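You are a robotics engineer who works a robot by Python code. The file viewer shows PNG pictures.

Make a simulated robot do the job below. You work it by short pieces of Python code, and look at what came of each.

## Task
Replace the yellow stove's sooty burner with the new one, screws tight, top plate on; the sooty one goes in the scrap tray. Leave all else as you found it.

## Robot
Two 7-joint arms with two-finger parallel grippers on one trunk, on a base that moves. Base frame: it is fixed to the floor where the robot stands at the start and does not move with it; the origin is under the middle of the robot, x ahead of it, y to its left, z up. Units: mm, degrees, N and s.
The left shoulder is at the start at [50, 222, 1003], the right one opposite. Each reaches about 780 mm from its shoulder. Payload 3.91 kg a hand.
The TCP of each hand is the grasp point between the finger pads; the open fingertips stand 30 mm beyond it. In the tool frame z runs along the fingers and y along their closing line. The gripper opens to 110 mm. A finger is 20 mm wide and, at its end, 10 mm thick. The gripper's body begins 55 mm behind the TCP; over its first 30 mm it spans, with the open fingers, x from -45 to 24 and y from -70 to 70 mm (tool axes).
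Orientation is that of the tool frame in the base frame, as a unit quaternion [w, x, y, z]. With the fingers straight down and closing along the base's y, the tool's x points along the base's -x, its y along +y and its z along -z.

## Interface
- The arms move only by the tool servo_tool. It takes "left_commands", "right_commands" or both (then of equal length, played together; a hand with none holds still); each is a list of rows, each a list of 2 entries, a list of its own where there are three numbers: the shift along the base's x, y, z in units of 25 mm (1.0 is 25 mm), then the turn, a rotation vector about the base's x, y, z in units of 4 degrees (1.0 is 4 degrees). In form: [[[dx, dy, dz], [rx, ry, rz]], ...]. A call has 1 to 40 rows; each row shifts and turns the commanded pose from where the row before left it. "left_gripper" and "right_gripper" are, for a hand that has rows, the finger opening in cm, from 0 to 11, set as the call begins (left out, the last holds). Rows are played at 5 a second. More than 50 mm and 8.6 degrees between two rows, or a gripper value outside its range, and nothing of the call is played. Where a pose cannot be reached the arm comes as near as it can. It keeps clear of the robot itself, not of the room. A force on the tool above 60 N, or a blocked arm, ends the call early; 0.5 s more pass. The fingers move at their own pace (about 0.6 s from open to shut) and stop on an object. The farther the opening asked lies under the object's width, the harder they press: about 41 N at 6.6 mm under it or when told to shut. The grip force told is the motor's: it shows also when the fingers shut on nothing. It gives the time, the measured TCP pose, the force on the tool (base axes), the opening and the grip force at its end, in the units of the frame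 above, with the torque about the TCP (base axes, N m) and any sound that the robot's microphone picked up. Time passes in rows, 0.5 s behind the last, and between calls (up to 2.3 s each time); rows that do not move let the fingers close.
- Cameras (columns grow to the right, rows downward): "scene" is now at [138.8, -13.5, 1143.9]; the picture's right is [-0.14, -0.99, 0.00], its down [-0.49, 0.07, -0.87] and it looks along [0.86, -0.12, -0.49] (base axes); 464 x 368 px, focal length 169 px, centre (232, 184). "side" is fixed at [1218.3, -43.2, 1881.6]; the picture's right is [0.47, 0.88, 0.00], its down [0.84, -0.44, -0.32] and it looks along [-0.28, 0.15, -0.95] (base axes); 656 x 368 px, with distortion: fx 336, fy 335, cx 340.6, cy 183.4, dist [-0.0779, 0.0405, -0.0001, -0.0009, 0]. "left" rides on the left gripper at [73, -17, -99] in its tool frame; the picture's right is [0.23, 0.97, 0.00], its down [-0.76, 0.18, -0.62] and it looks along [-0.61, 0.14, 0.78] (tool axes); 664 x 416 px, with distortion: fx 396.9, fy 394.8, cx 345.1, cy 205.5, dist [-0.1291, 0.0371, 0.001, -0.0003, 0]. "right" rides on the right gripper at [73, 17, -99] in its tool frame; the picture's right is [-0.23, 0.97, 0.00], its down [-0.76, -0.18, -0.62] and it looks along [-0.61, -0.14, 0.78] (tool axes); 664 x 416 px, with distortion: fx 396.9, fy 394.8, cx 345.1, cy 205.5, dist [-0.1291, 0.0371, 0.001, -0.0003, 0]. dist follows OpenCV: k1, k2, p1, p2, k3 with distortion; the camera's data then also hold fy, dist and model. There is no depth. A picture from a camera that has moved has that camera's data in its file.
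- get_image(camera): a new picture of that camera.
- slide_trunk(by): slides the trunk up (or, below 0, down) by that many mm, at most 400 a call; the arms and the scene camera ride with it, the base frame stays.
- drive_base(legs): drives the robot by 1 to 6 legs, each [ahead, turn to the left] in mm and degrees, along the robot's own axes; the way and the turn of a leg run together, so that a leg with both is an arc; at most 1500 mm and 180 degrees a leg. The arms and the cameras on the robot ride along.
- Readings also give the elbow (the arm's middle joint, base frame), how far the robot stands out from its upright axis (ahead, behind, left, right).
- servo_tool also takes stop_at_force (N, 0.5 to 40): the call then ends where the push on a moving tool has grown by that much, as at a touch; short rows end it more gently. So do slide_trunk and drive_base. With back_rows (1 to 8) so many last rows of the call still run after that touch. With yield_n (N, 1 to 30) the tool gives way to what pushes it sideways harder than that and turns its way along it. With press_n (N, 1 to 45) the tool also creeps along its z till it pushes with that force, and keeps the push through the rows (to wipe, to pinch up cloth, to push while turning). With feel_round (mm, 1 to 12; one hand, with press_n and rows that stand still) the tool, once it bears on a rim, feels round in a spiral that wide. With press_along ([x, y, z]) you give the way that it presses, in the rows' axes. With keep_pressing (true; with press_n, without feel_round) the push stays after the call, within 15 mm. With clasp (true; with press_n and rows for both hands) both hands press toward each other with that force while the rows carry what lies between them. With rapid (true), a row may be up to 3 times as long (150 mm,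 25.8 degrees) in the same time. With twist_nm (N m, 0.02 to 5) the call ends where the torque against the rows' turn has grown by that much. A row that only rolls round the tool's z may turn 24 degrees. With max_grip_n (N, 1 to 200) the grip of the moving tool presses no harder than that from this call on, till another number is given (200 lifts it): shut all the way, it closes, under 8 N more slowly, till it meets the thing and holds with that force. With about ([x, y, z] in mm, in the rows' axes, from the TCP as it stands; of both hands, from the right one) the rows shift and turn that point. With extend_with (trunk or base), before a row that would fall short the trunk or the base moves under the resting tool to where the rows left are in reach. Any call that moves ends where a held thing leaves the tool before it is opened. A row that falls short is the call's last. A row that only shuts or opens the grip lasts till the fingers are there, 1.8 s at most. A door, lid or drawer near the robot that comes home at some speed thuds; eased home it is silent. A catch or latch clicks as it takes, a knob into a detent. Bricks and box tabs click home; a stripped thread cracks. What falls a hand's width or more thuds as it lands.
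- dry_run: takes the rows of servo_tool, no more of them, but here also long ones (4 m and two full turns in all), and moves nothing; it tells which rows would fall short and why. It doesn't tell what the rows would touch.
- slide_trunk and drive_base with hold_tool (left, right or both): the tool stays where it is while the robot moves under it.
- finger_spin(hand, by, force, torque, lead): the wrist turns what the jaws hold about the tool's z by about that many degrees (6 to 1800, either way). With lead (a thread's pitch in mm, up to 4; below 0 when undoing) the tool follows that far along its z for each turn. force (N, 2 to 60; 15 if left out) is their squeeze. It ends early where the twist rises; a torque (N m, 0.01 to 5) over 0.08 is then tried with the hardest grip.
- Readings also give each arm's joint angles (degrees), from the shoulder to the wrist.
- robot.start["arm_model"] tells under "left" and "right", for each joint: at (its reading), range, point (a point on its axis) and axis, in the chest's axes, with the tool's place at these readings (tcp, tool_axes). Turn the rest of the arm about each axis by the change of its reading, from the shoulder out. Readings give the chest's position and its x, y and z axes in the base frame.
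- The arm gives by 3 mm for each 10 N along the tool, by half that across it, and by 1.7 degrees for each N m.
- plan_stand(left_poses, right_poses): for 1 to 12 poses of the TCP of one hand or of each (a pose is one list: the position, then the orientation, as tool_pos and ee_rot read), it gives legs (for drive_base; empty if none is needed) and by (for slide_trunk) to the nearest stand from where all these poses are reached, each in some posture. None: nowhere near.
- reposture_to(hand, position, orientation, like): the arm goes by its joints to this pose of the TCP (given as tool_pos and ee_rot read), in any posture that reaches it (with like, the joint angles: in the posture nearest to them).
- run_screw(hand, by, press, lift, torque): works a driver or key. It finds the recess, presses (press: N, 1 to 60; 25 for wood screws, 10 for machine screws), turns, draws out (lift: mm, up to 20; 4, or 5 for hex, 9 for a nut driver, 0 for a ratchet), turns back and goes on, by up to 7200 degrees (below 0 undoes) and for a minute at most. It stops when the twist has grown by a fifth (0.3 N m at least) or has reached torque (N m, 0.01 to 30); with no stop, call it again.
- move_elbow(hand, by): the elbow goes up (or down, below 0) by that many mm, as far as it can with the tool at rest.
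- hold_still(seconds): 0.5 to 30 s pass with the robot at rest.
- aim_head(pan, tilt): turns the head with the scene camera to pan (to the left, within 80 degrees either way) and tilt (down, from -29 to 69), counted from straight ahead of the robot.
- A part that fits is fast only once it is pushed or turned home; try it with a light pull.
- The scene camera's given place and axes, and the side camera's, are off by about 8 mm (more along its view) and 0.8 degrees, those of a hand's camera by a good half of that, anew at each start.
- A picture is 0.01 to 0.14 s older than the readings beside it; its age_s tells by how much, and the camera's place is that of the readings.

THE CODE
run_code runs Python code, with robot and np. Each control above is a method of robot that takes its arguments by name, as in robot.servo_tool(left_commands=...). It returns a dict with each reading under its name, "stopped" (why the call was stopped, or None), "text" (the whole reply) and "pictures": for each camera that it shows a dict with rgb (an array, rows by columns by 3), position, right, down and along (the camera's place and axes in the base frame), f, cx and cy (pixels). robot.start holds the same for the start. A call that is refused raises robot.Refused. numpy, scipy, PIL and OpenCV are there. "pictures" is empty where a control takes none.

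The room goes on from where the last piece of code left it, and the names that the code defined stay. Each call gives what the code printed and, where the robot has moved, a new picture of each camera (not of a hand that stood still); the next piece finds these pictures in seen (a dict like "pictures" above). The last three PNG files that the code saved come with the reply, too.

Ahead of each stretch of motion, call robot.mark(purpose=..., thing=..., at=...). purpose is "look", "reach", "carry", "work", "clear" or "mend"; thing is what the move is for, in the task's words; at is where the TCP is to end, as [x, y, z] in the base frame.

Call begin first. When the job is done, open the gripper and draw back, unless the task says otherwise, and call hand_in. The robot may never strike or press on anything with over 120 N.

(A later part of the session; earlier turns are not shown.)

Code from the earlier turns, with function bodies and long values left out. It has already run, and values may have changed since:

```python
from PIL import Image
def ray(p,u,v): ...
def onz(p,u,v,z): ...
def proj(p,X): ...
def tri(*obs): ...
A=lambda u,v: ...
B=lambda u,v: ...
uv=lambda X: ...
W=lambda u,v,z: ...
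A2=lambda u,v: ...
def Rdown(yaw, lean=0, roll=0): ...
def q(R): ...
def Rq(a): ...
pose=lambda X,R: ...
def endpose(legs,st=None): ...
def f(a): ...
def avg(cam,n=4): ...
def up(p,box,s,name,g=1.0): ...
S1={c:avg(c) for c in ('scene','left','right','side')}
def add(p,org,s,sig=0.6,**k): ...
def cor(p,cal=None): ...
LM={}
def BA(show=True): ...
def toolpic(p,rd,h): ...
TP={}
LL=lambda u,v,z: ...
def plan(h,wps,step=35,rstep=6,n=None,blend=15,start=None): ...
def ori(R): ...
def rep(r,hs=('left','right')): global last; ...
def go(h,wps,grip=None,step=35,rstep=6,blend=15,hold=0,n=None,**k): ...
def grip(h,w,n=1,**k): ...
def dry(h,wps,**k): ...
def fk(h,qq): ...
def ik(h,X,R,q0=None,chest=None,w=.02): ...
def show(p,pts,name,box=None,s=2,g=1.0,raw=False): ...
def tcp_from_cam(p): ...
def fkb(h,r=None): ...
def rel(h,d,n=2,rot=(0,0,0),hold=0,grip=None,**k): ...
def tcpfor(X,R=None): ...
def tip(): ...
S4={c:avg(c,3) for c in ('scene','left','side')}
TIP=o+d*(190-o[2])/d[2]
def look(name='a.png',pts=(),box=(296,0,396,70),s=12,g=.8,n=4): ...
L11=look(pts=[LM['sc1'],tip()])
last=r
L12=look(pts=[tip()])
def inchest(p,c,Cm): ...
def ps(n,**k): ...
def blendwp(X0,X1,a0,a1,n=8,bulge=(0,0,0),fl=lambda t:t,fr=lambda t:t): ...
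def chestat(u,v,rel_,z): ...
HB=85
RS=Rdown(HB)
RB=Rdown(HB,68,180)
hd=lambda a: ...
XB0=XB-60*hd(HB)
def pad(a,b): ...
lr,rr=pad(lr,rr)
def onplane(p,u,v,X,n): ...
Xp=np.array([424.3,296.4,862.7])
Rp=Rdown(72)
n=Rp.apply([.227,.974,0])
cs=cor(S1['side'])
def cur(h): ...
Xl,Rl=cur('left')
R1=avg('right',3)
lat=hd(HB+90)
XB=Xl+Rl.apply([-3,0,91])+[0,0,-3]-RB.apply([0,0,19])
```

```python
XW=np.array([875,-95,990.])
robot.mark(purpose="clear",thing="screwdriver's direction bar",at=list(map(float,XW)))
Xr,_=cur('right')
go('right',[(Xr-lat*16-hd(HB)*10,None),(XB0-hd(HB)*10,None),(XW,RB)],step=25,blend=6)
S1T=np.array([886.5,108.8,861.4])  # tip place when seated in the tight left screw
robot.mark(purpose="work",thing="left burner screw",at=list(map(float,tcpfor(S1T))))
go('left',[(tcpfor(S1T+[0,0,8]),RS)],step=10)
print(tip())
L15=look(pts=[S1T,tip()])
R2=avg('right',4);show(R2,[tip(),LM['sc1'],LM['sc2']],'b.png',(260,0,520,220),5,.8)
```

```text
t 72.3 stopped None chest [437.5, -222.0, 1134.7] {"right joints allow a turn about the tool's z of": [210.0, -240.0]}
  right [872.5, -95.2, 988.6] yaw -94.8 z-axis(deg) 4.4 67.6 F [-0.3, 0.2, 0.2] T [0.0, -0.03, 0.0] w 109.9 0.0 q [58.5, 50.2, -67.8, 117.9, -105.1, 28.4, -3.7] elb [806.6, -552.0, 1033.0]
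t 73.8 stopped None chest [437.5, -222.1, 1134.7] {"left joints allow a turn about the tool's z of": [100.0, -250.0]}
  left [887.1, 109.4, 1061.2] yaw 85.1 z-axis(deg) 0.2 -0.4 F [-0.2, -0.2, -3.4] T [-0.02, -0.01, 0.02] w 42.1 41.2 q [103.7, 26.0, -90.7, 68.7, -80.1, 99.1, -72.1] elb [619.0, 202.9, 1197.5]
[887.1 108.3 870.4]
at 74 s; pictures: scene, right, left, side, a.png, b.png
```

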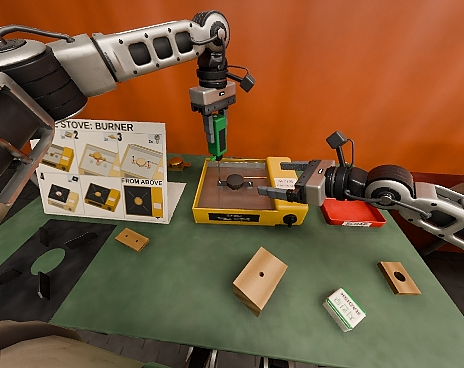

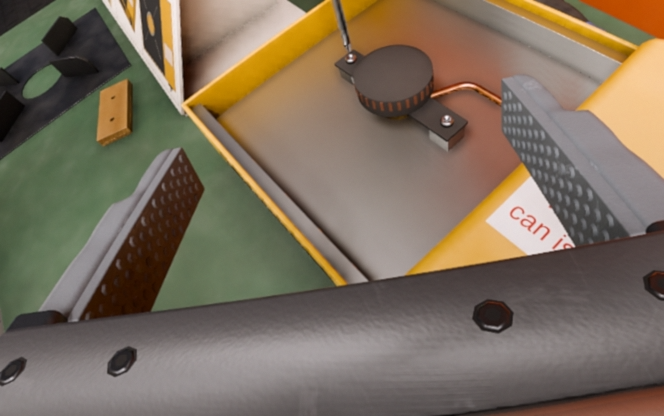

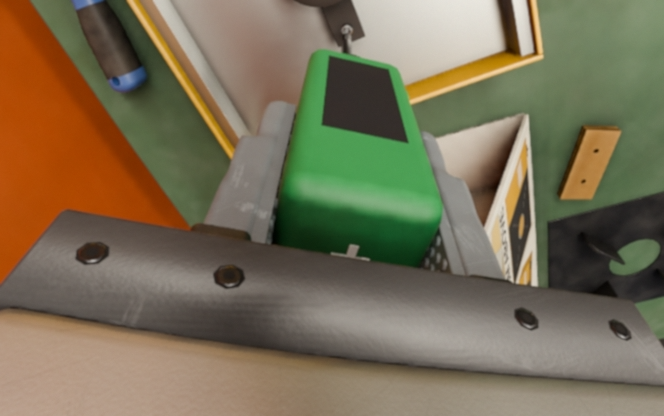

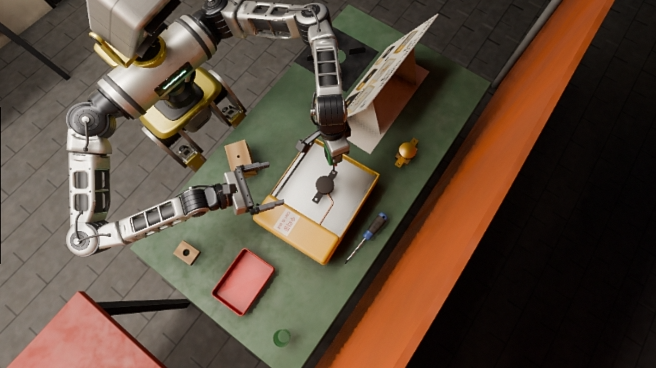

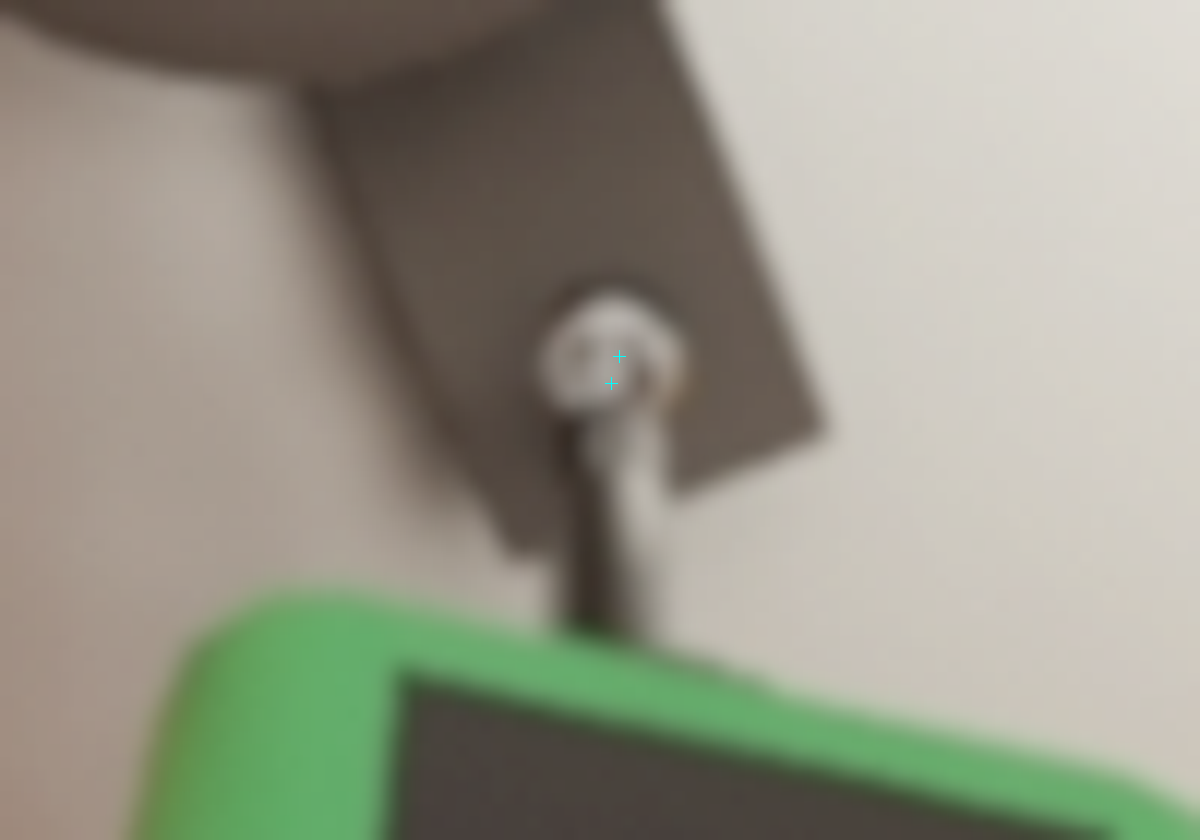

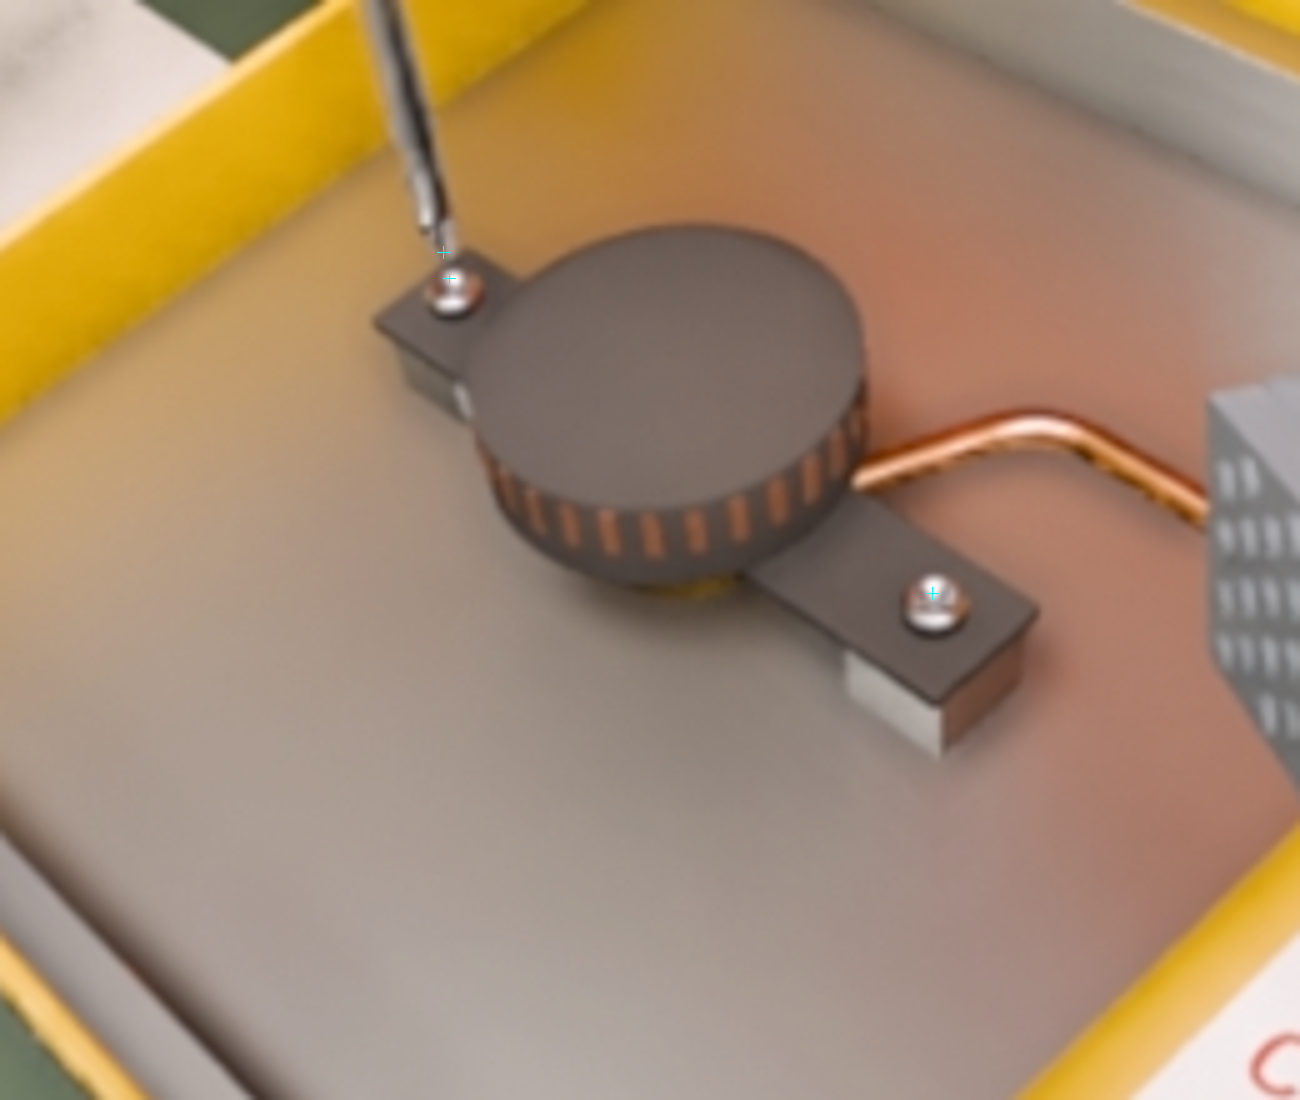

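```python
def screw(**k):
    r=robot.run_screw(hand='left',**k);rep(r,('left',));print(r['text'].split('head pan')[1]);print('tip',tip());return r
screw(by=-3600,press=15,lift=4)
L16=look(pts=[tip()])
R3=avg('right',4);show(R3,[tip()],'b.png',(310,0,410,90),10,.8)
```

```text
t 99.4 stopped it comes no further out chest [437.5, -222.0, 1134.7] {'turned': 0.0}
  left [885.1, 109.2, 1056.7] yaw 84.9 z-axis(deg) 0.7 -0.3 F [0.5, -0.3, -3.5] T [-0.06, 0.05, -0.02] w 42.1 40.6 q [103.1, 26.7, -90.3, 70.2, -80.7, 98.4, -71.3] elb [616.7, 205.4, 1197.6]
, tilt: [12.0, 41.9]
turned: 0.0
stopped: it comes no further out
tip [886.8 107.9 866.3]
at 99 s; pictures: scene, left, side, a.png, b.png
```

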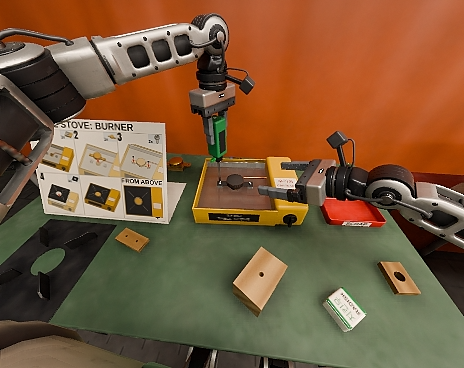

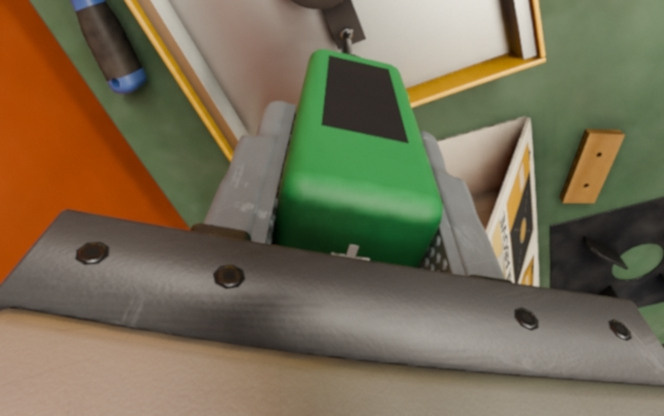

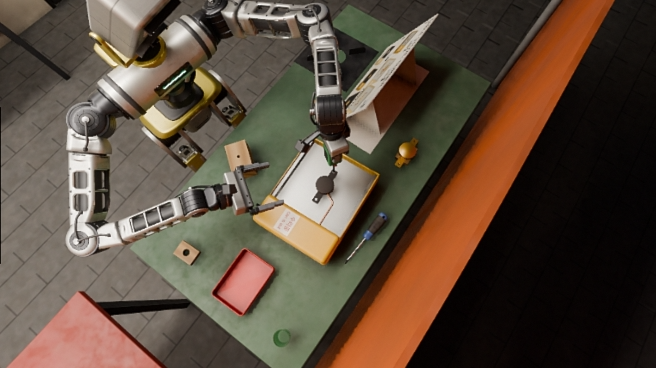

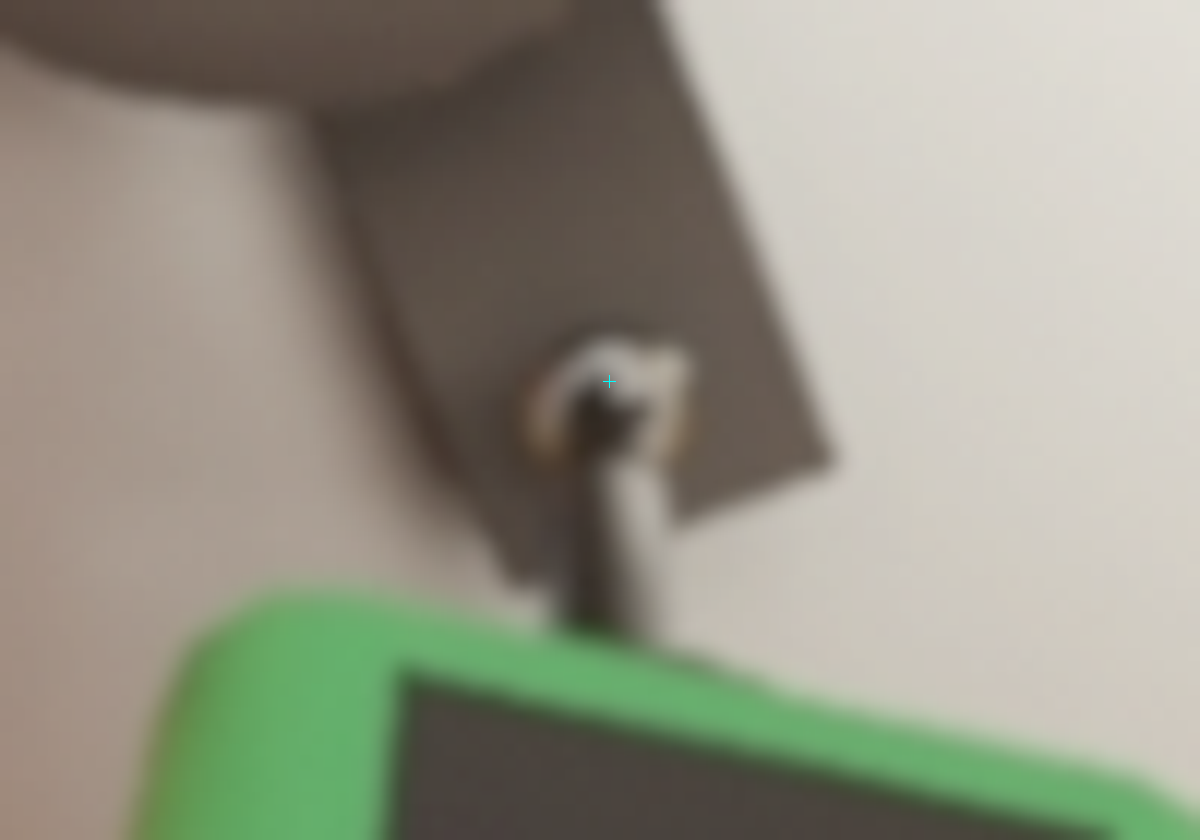

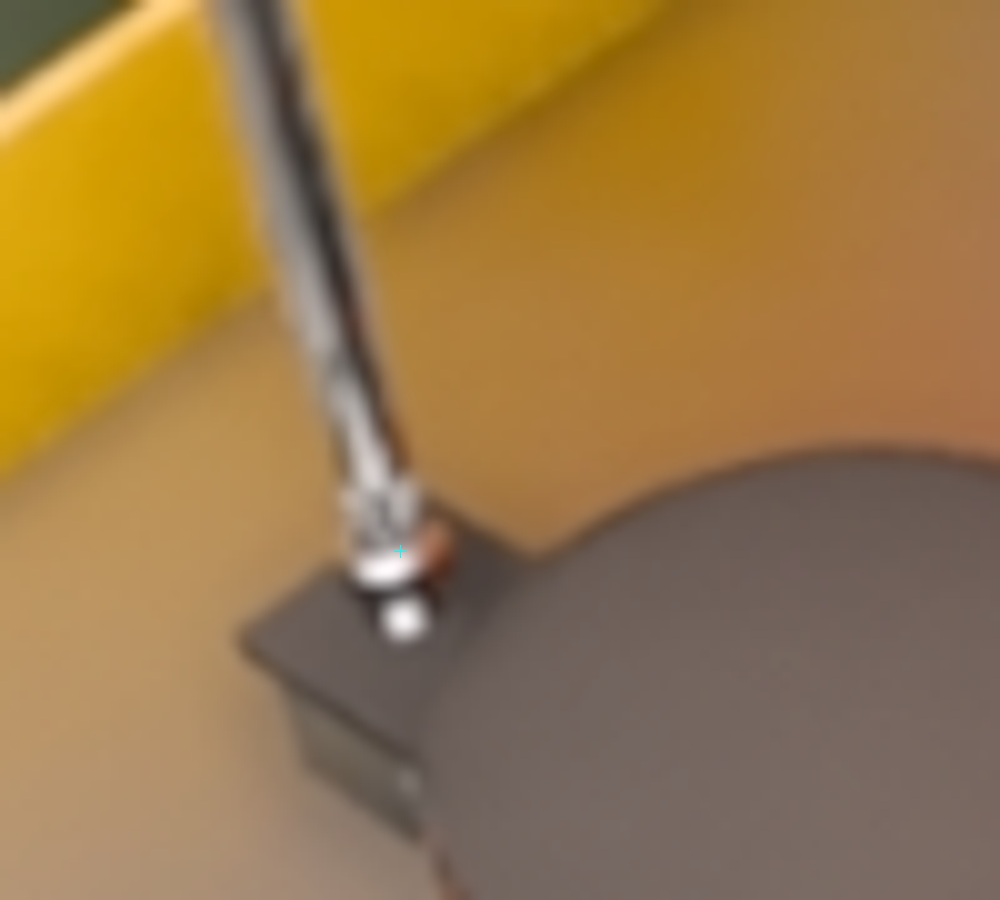

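```python
U1=tip()
screw(by=-360,press=5,lift=20)
L17=look(pts=[tip()])
R4=avg('right',4);show(R4,[tip()],'b.png',(300,0,400,90),10,.8)
```

```text
t 138.9 stopped None chest [437.5, -222.0, 1134.7] {'left_mean force': [0.03, -0.06, -3.38], 'right_mean force': [-0.25, -0.07, -0.1], 'turned': 0.0}
  left [884.7, 107.0, 1074.9] yaw -208.9 z-axis(deg) 0.6 -0.4 F [0.2, -0.4, -2.7] T [-0.01, 0.0, -0.03] w 42.1 40.9 q [105.7, 25.8, -91.1, 68.7, -78.9, 99.7, -5.7] elb [619.2, 203.9, 1210.9]
, tilt: [12.0, 41.9]
turned: 0.0
tip [887.  106.  884.5]
at 139 s; pictures: scene, left, side, a.png, b.png
```

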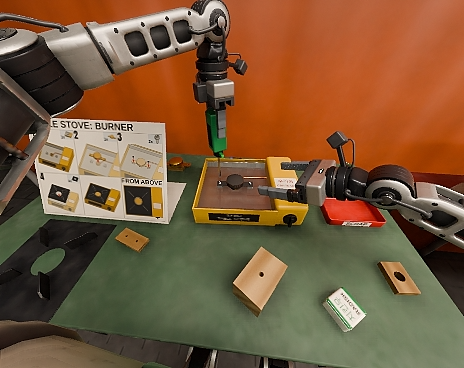

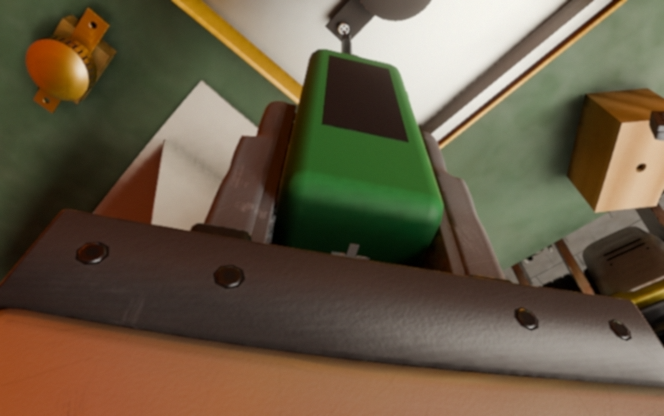

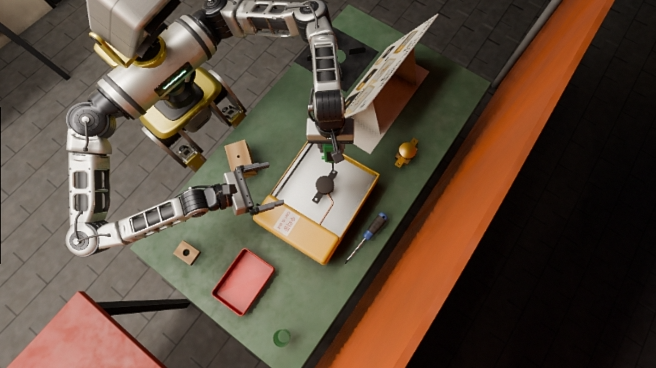

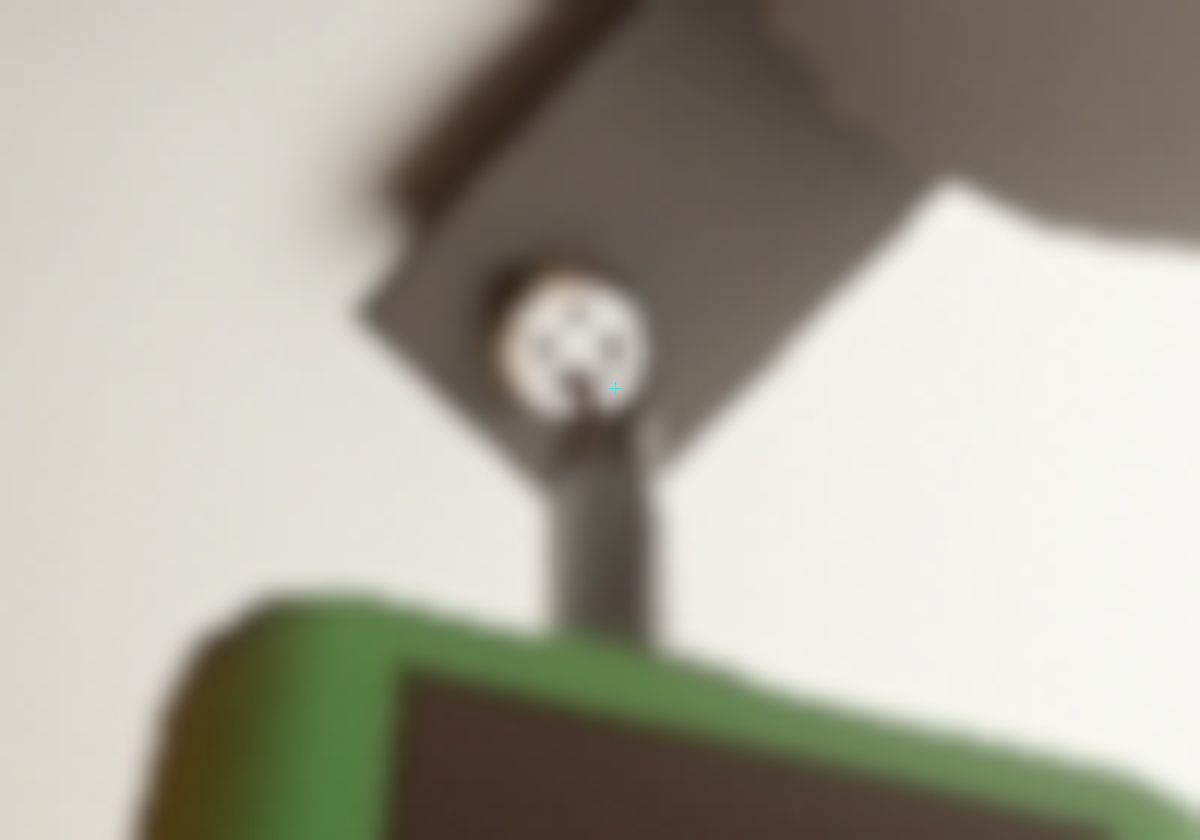

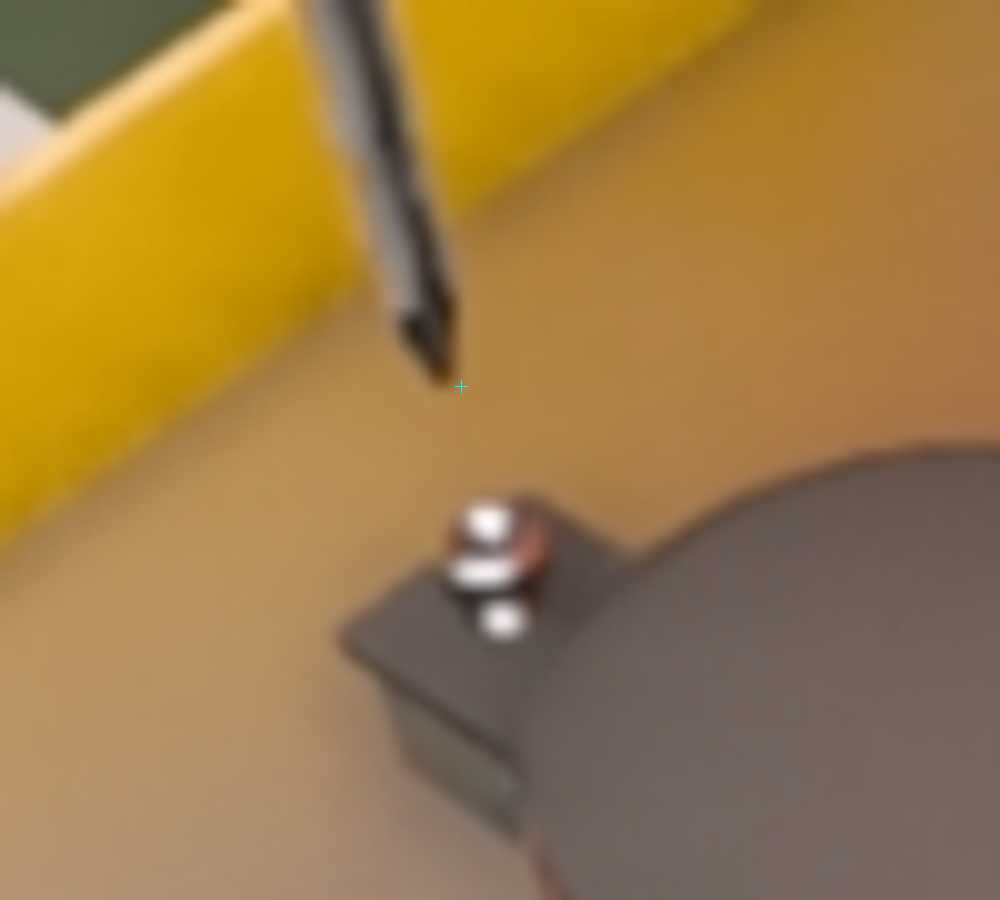

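```python
ct=cor(TP['left'])
px=lambda u,v:(296+u/12-.5,v/12-.5)
HEAD=onz(ct,*px(612,412),188);print(HEAD,TIP)
X,R=cur('left')
h=onz(ct,*px(573,347),188+18.2);print(h-HEAD,R.apply(h-HEAD),tip()+R.apply(h-HEAD))
print(onz(cor(L17),*px(573,347),868.5),onz(cor(L16),*px(612,410),868.5),onz(cor(L15),*px(612,362),863.5),onz(cor(L12),*px(612,412),863.5),onz(cor(L11),*px(607,357),863.5))
up(R2,(325,30,375,80),16,'a.png',.8);up(R3,(325,30,375,80),16,'b.png',.8);up(R4,(325,30,375,80),16,'c.png',.8)
im=np.hstack([np.array(Image.open(n)) for n in('a.png','b.png','c.png')]);Image.fromarray(im).resize((1800,600)).save('a.png')
import os;os.remove('b.png');os.remove('c.png')
```

```text
[ -1.2   1.7 188. ] [  0.1   0.9 190. ]
[-1.1 -2.  18.2] [  0.2   2.2 -18.2] [887.2 108.2 866.3]
[886.5 108.6 868.5] [886.5 109.  868.5] [887.  108.7 863.5] [886.2 108.9 863.5] [886.1 108.6 863.5]
at 139 s; pictures: a.png
```

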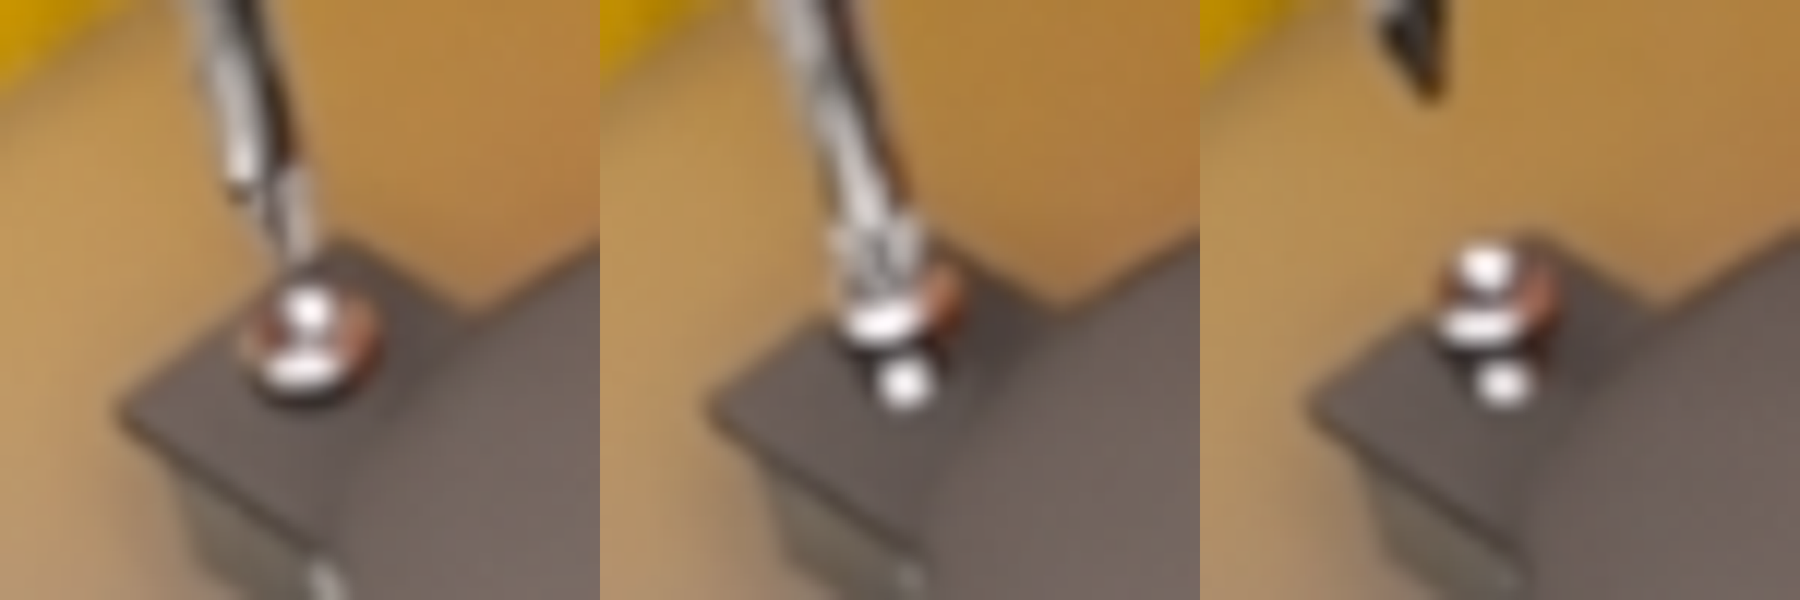

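```python
robot.mark(purpose="mend",thing="left burner screw",at=[886.5,108.7,1056.])
RS2=Rdown(151)
go('left',[(tcpfor([887.0,108.4,871.5],RS2),RS2)],step=6)
print(tip())
L18=look(pts=[tip()])
R5=avg('right',4);show(R5,[tip()],'b.png',(300,0,400,90),10,.8)
```

```text
t 140.3 stopped None chest [437.6, -222.0, 1134.7] {"left joints allow a turn about the tool's z of": [160.0, -180.0]}
  left [888.1, 110.8, 1063.8] yaw -209.0 z-axis(deg) -0.0 -0.1 F [0.1, -0.1, -3.9] T [0.01, -0.01, -0.02] w 42.1 41.2 q [104.4, 25.4, -91.7, 67.8, -79.5, 99.0, -6.5] elb [618.6, 202.0, 1201.8]
[888.1 109.2 872.3]
at 140 s; pictures: scene, left, side, a.png, b.png
```

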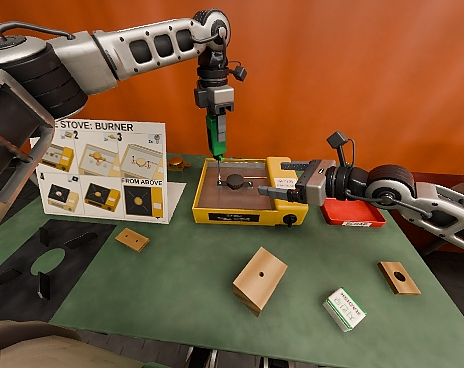

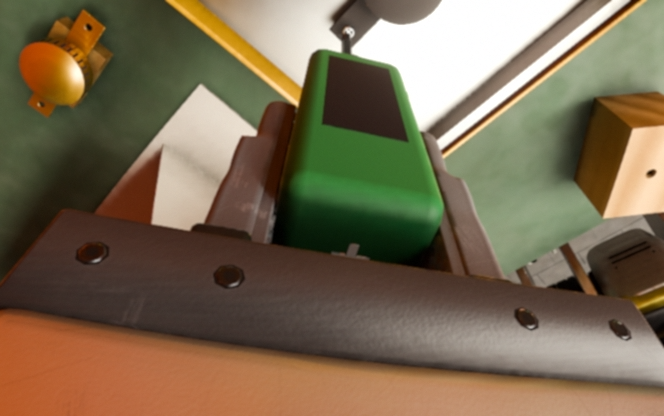

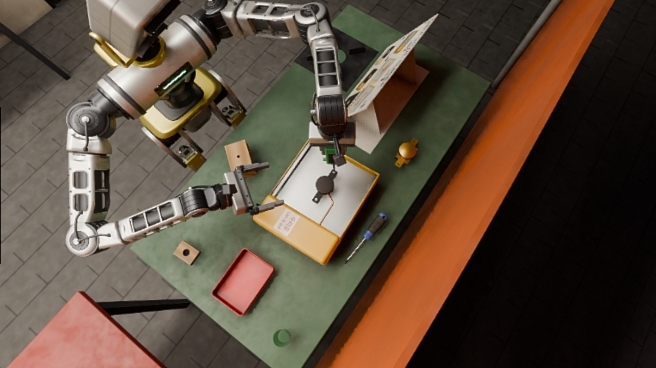

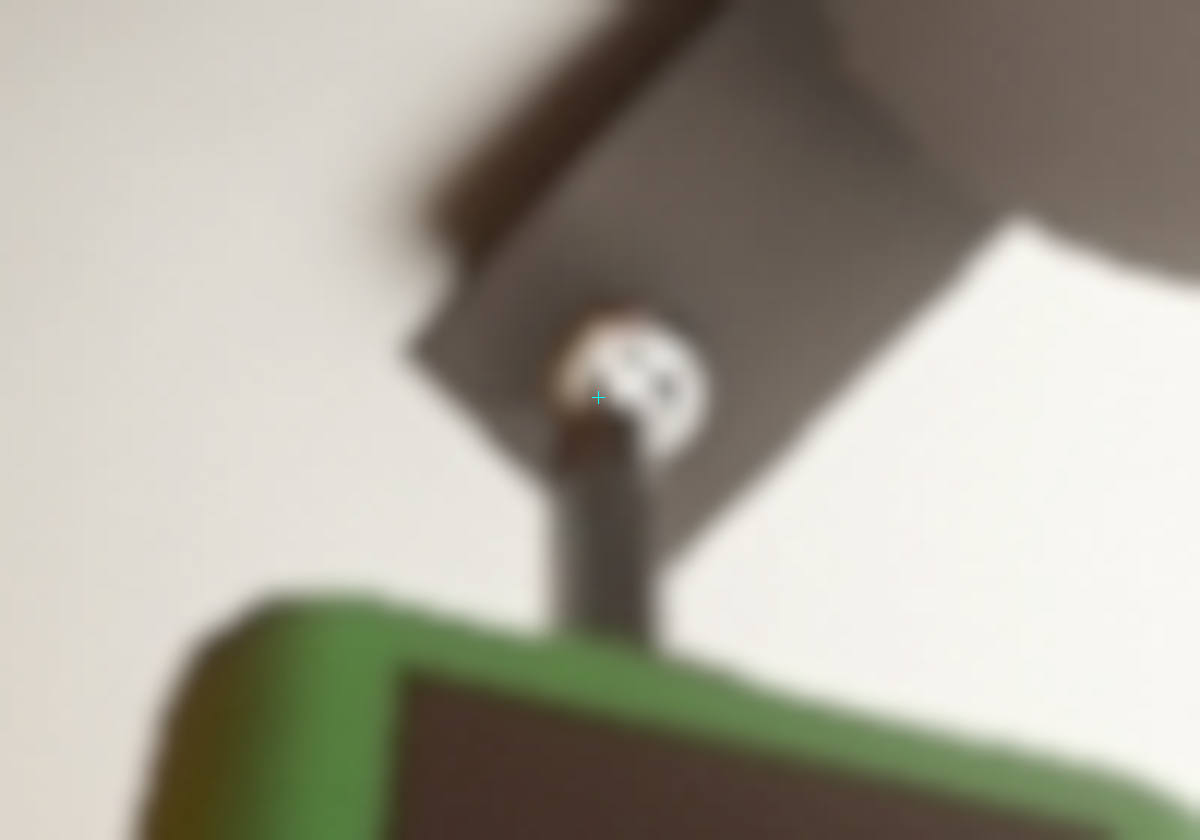

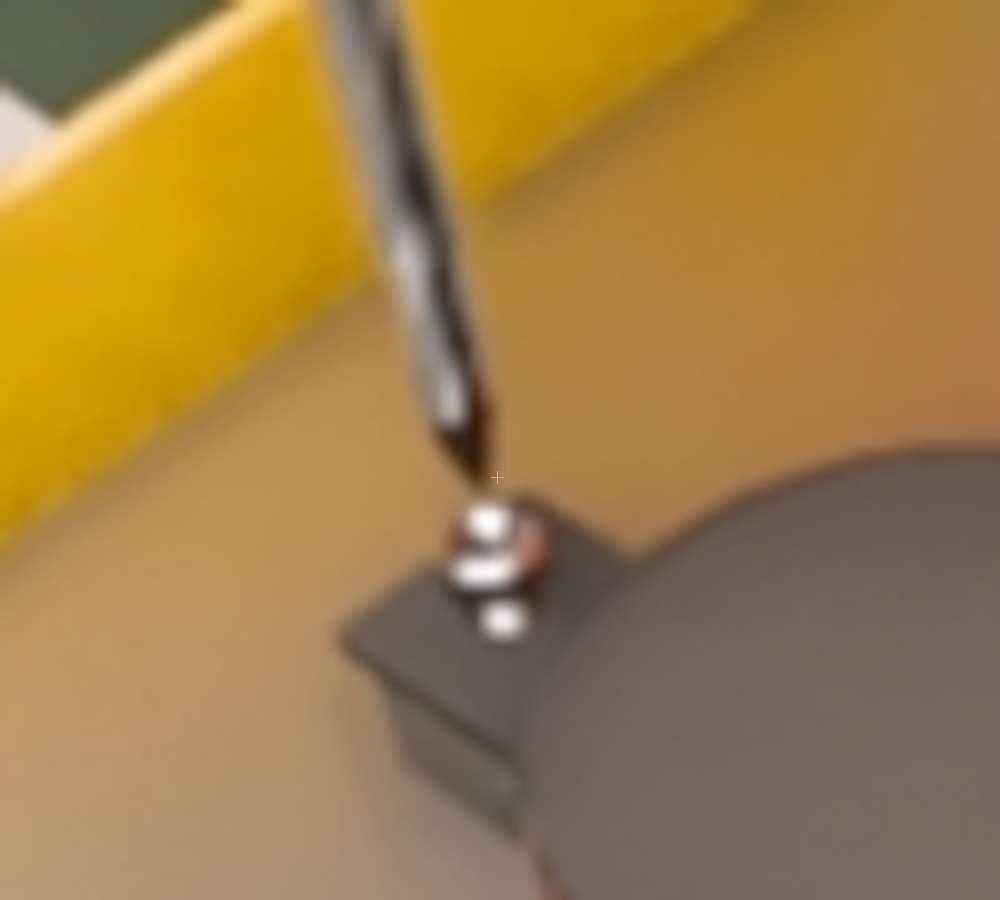

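```python
def aim(u,v,dz):
    X,R=cur('left');h=onz(cor(TP['left']),*px(u,v),188+dz);return R.apply(h-HEAD)
d=aim(628,387,6.3);print(d)
rel('left',[d[0],d[1],-3],2)
rel('left',[0,0,0],14,press_n=13)
print(tip())
L19=look(pts=[tip()])
R6=avg('right',4);show(R6,[tip()],'b.png',(300,0,400,90),10,.8)
```

```text
[-0.4 -1.  -6.3]
t 141.0 stopped None chest [437.6, -222.0, 1134.7] {"left joints allow a turn about the tool's z of": [160.0, -180.0]}
  left [888.7, 109.0, 1059.0] yaw -209.0 z-axis(deg) -0.0 -0.1 F [1.0, 1.1, -2.6] T [0.03, 0.0, 0.04] w 42.1 40.8 q [104.1, 25.5, -91.7, 68.1, -79.6, 98.8, -6.2] elb [619.9, 202.4, 1201.9]
t 144.0 stopped None chest [435.8, -223.3, 1135.7] {'left_mean force': [-0.66, -0.29, 8.34], 'right_mean force': [-0.14, -0.07, -0.14], "left joints allow a turn about the tool's z of": [160.0, -180.0]}
  left [887.9, 108.5, 1056.4] yaw -208.9 z-axis(deg) 0.1 -0.4 F [-0.4, -0.2, 9.3] T [-0.08, 0.17, 0.01] w 42.1 40.7 q [103.6, 25.8, -91.7, 68.5, -79.8, 98.2, -6.2] elb [619.2, 204.7, 1200.5]
[888.1 107.  865.5]
at 147 s; pictures: scene, left, side, a.png, b.png
```

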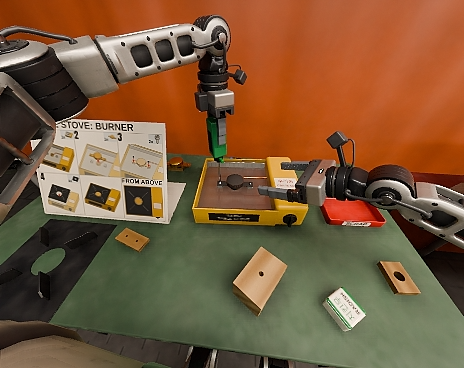

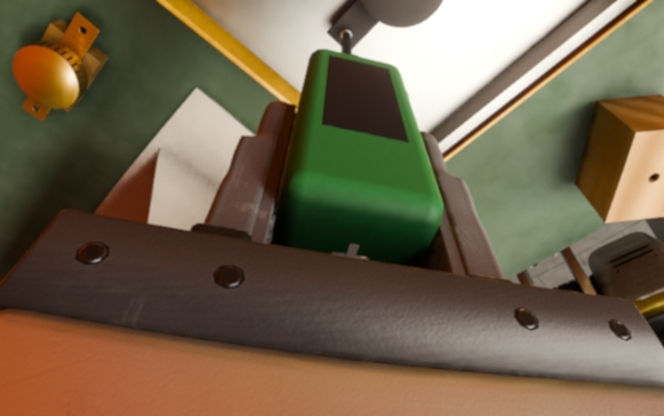

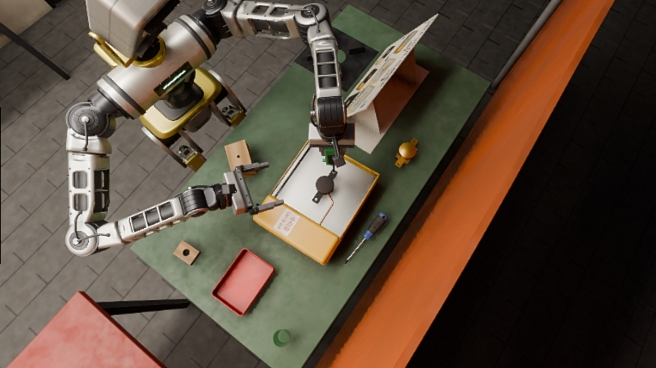

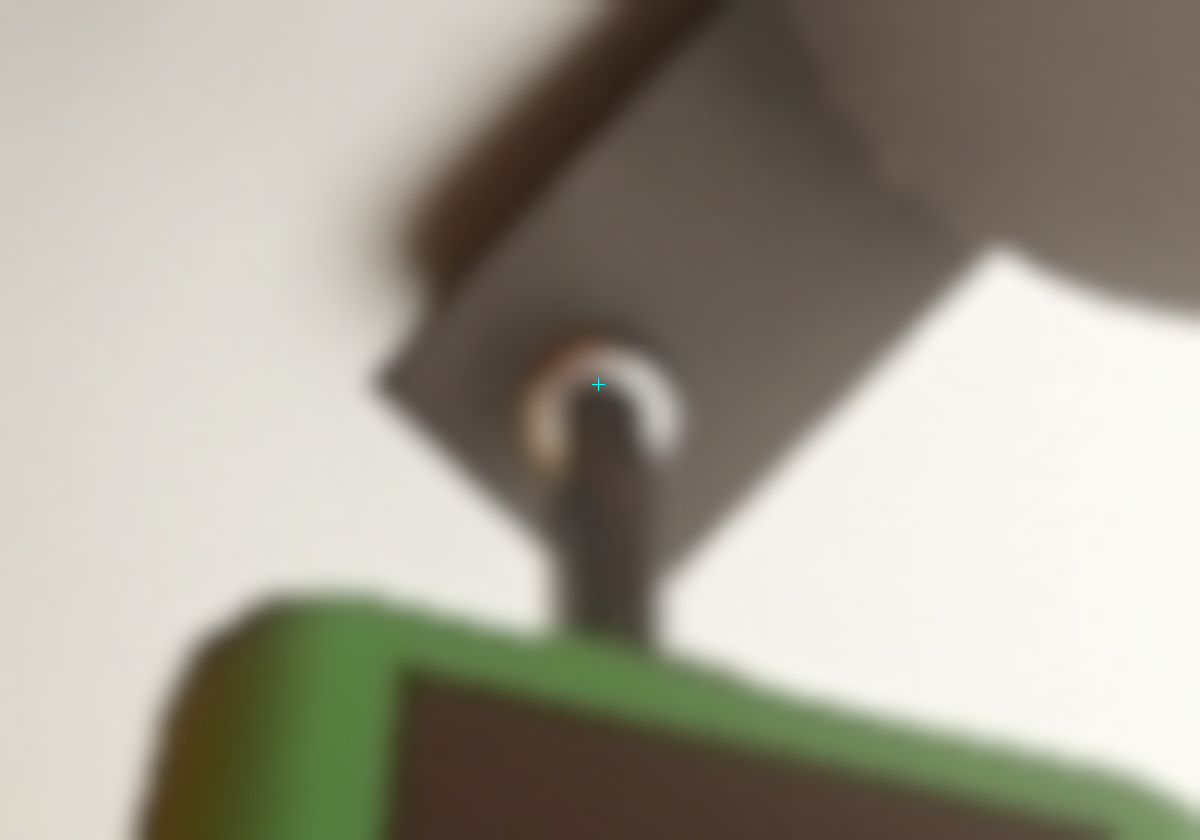

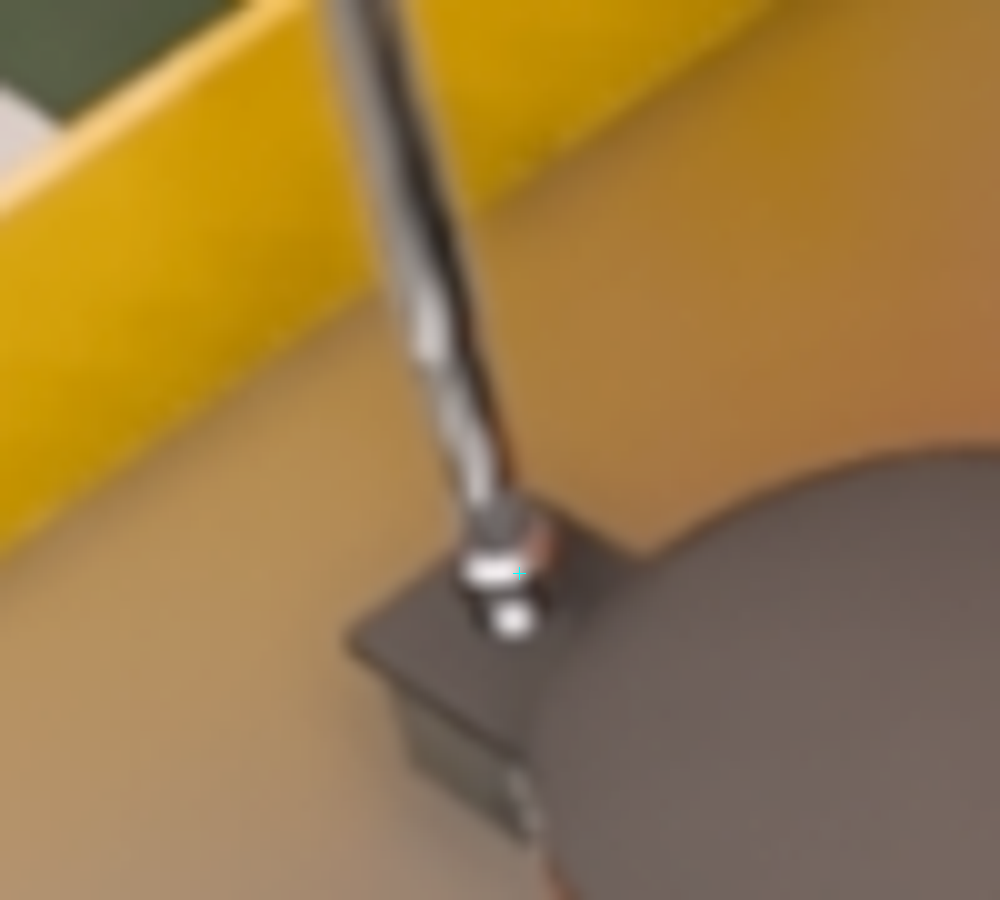

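```python
rel('left',[-.3,0,6],6,hold=3)
print(tip())
R7=avg('right',3);show(R7,[tip()],'c.png',(300,0,400,90),10,.8)
rel('left',[0,0,14],8)
print(tip())
L20=look(pts=[tip()])
R8=avg('right',4);show(R8,[tip()],'b.png',(300,0,400,90),10,.8)
```

```text
t 151.7 stopped None chest [436.3, -223.0, 1135.7] {'left_mean force': [-0.01, -0.12, 1.82], 'right_mean force': [-0.15, 0.17, 0.04], "left joints allow a turn about the tool's z of": [160.0, -180.0]}
  left [887.7, 108.2, 1056.4] yaw -208.9 z-axis(deg) 0.1 -0.1 F [-0.2, -0.4, 2.0] T [-0.01, 0.0, -0.05] w 42.1 41.4 q [103.7, 25.8, -91.8, 68.9, -79.9, 98.2, -5.9] elb [619.2, 204.7, 1200.5]
[887.9 107.8 866.1]
t 155.1 stopped None chest [437.7, -221.7, 1135.6] {"left joints allow a turn about the tool's z of": [160.0, -180.0]}
  left [887.6, 108.4, 1067.8] yaw -209.0 z-axis(deg) -0.0 -0.1 F [0.3, -0.1, -3.7] T [0.02, -0.01, 0.05] w 42.1 40.9 q [104.9, 25.4, -91.3, 67.8, -79.3, 99.8, -6.3] elb [618.1, 198.0, 1210.3]
[887.9 107.8 877.8]
at 155 s; pictures: scene, left, side, c.png, a.png, b.png
```

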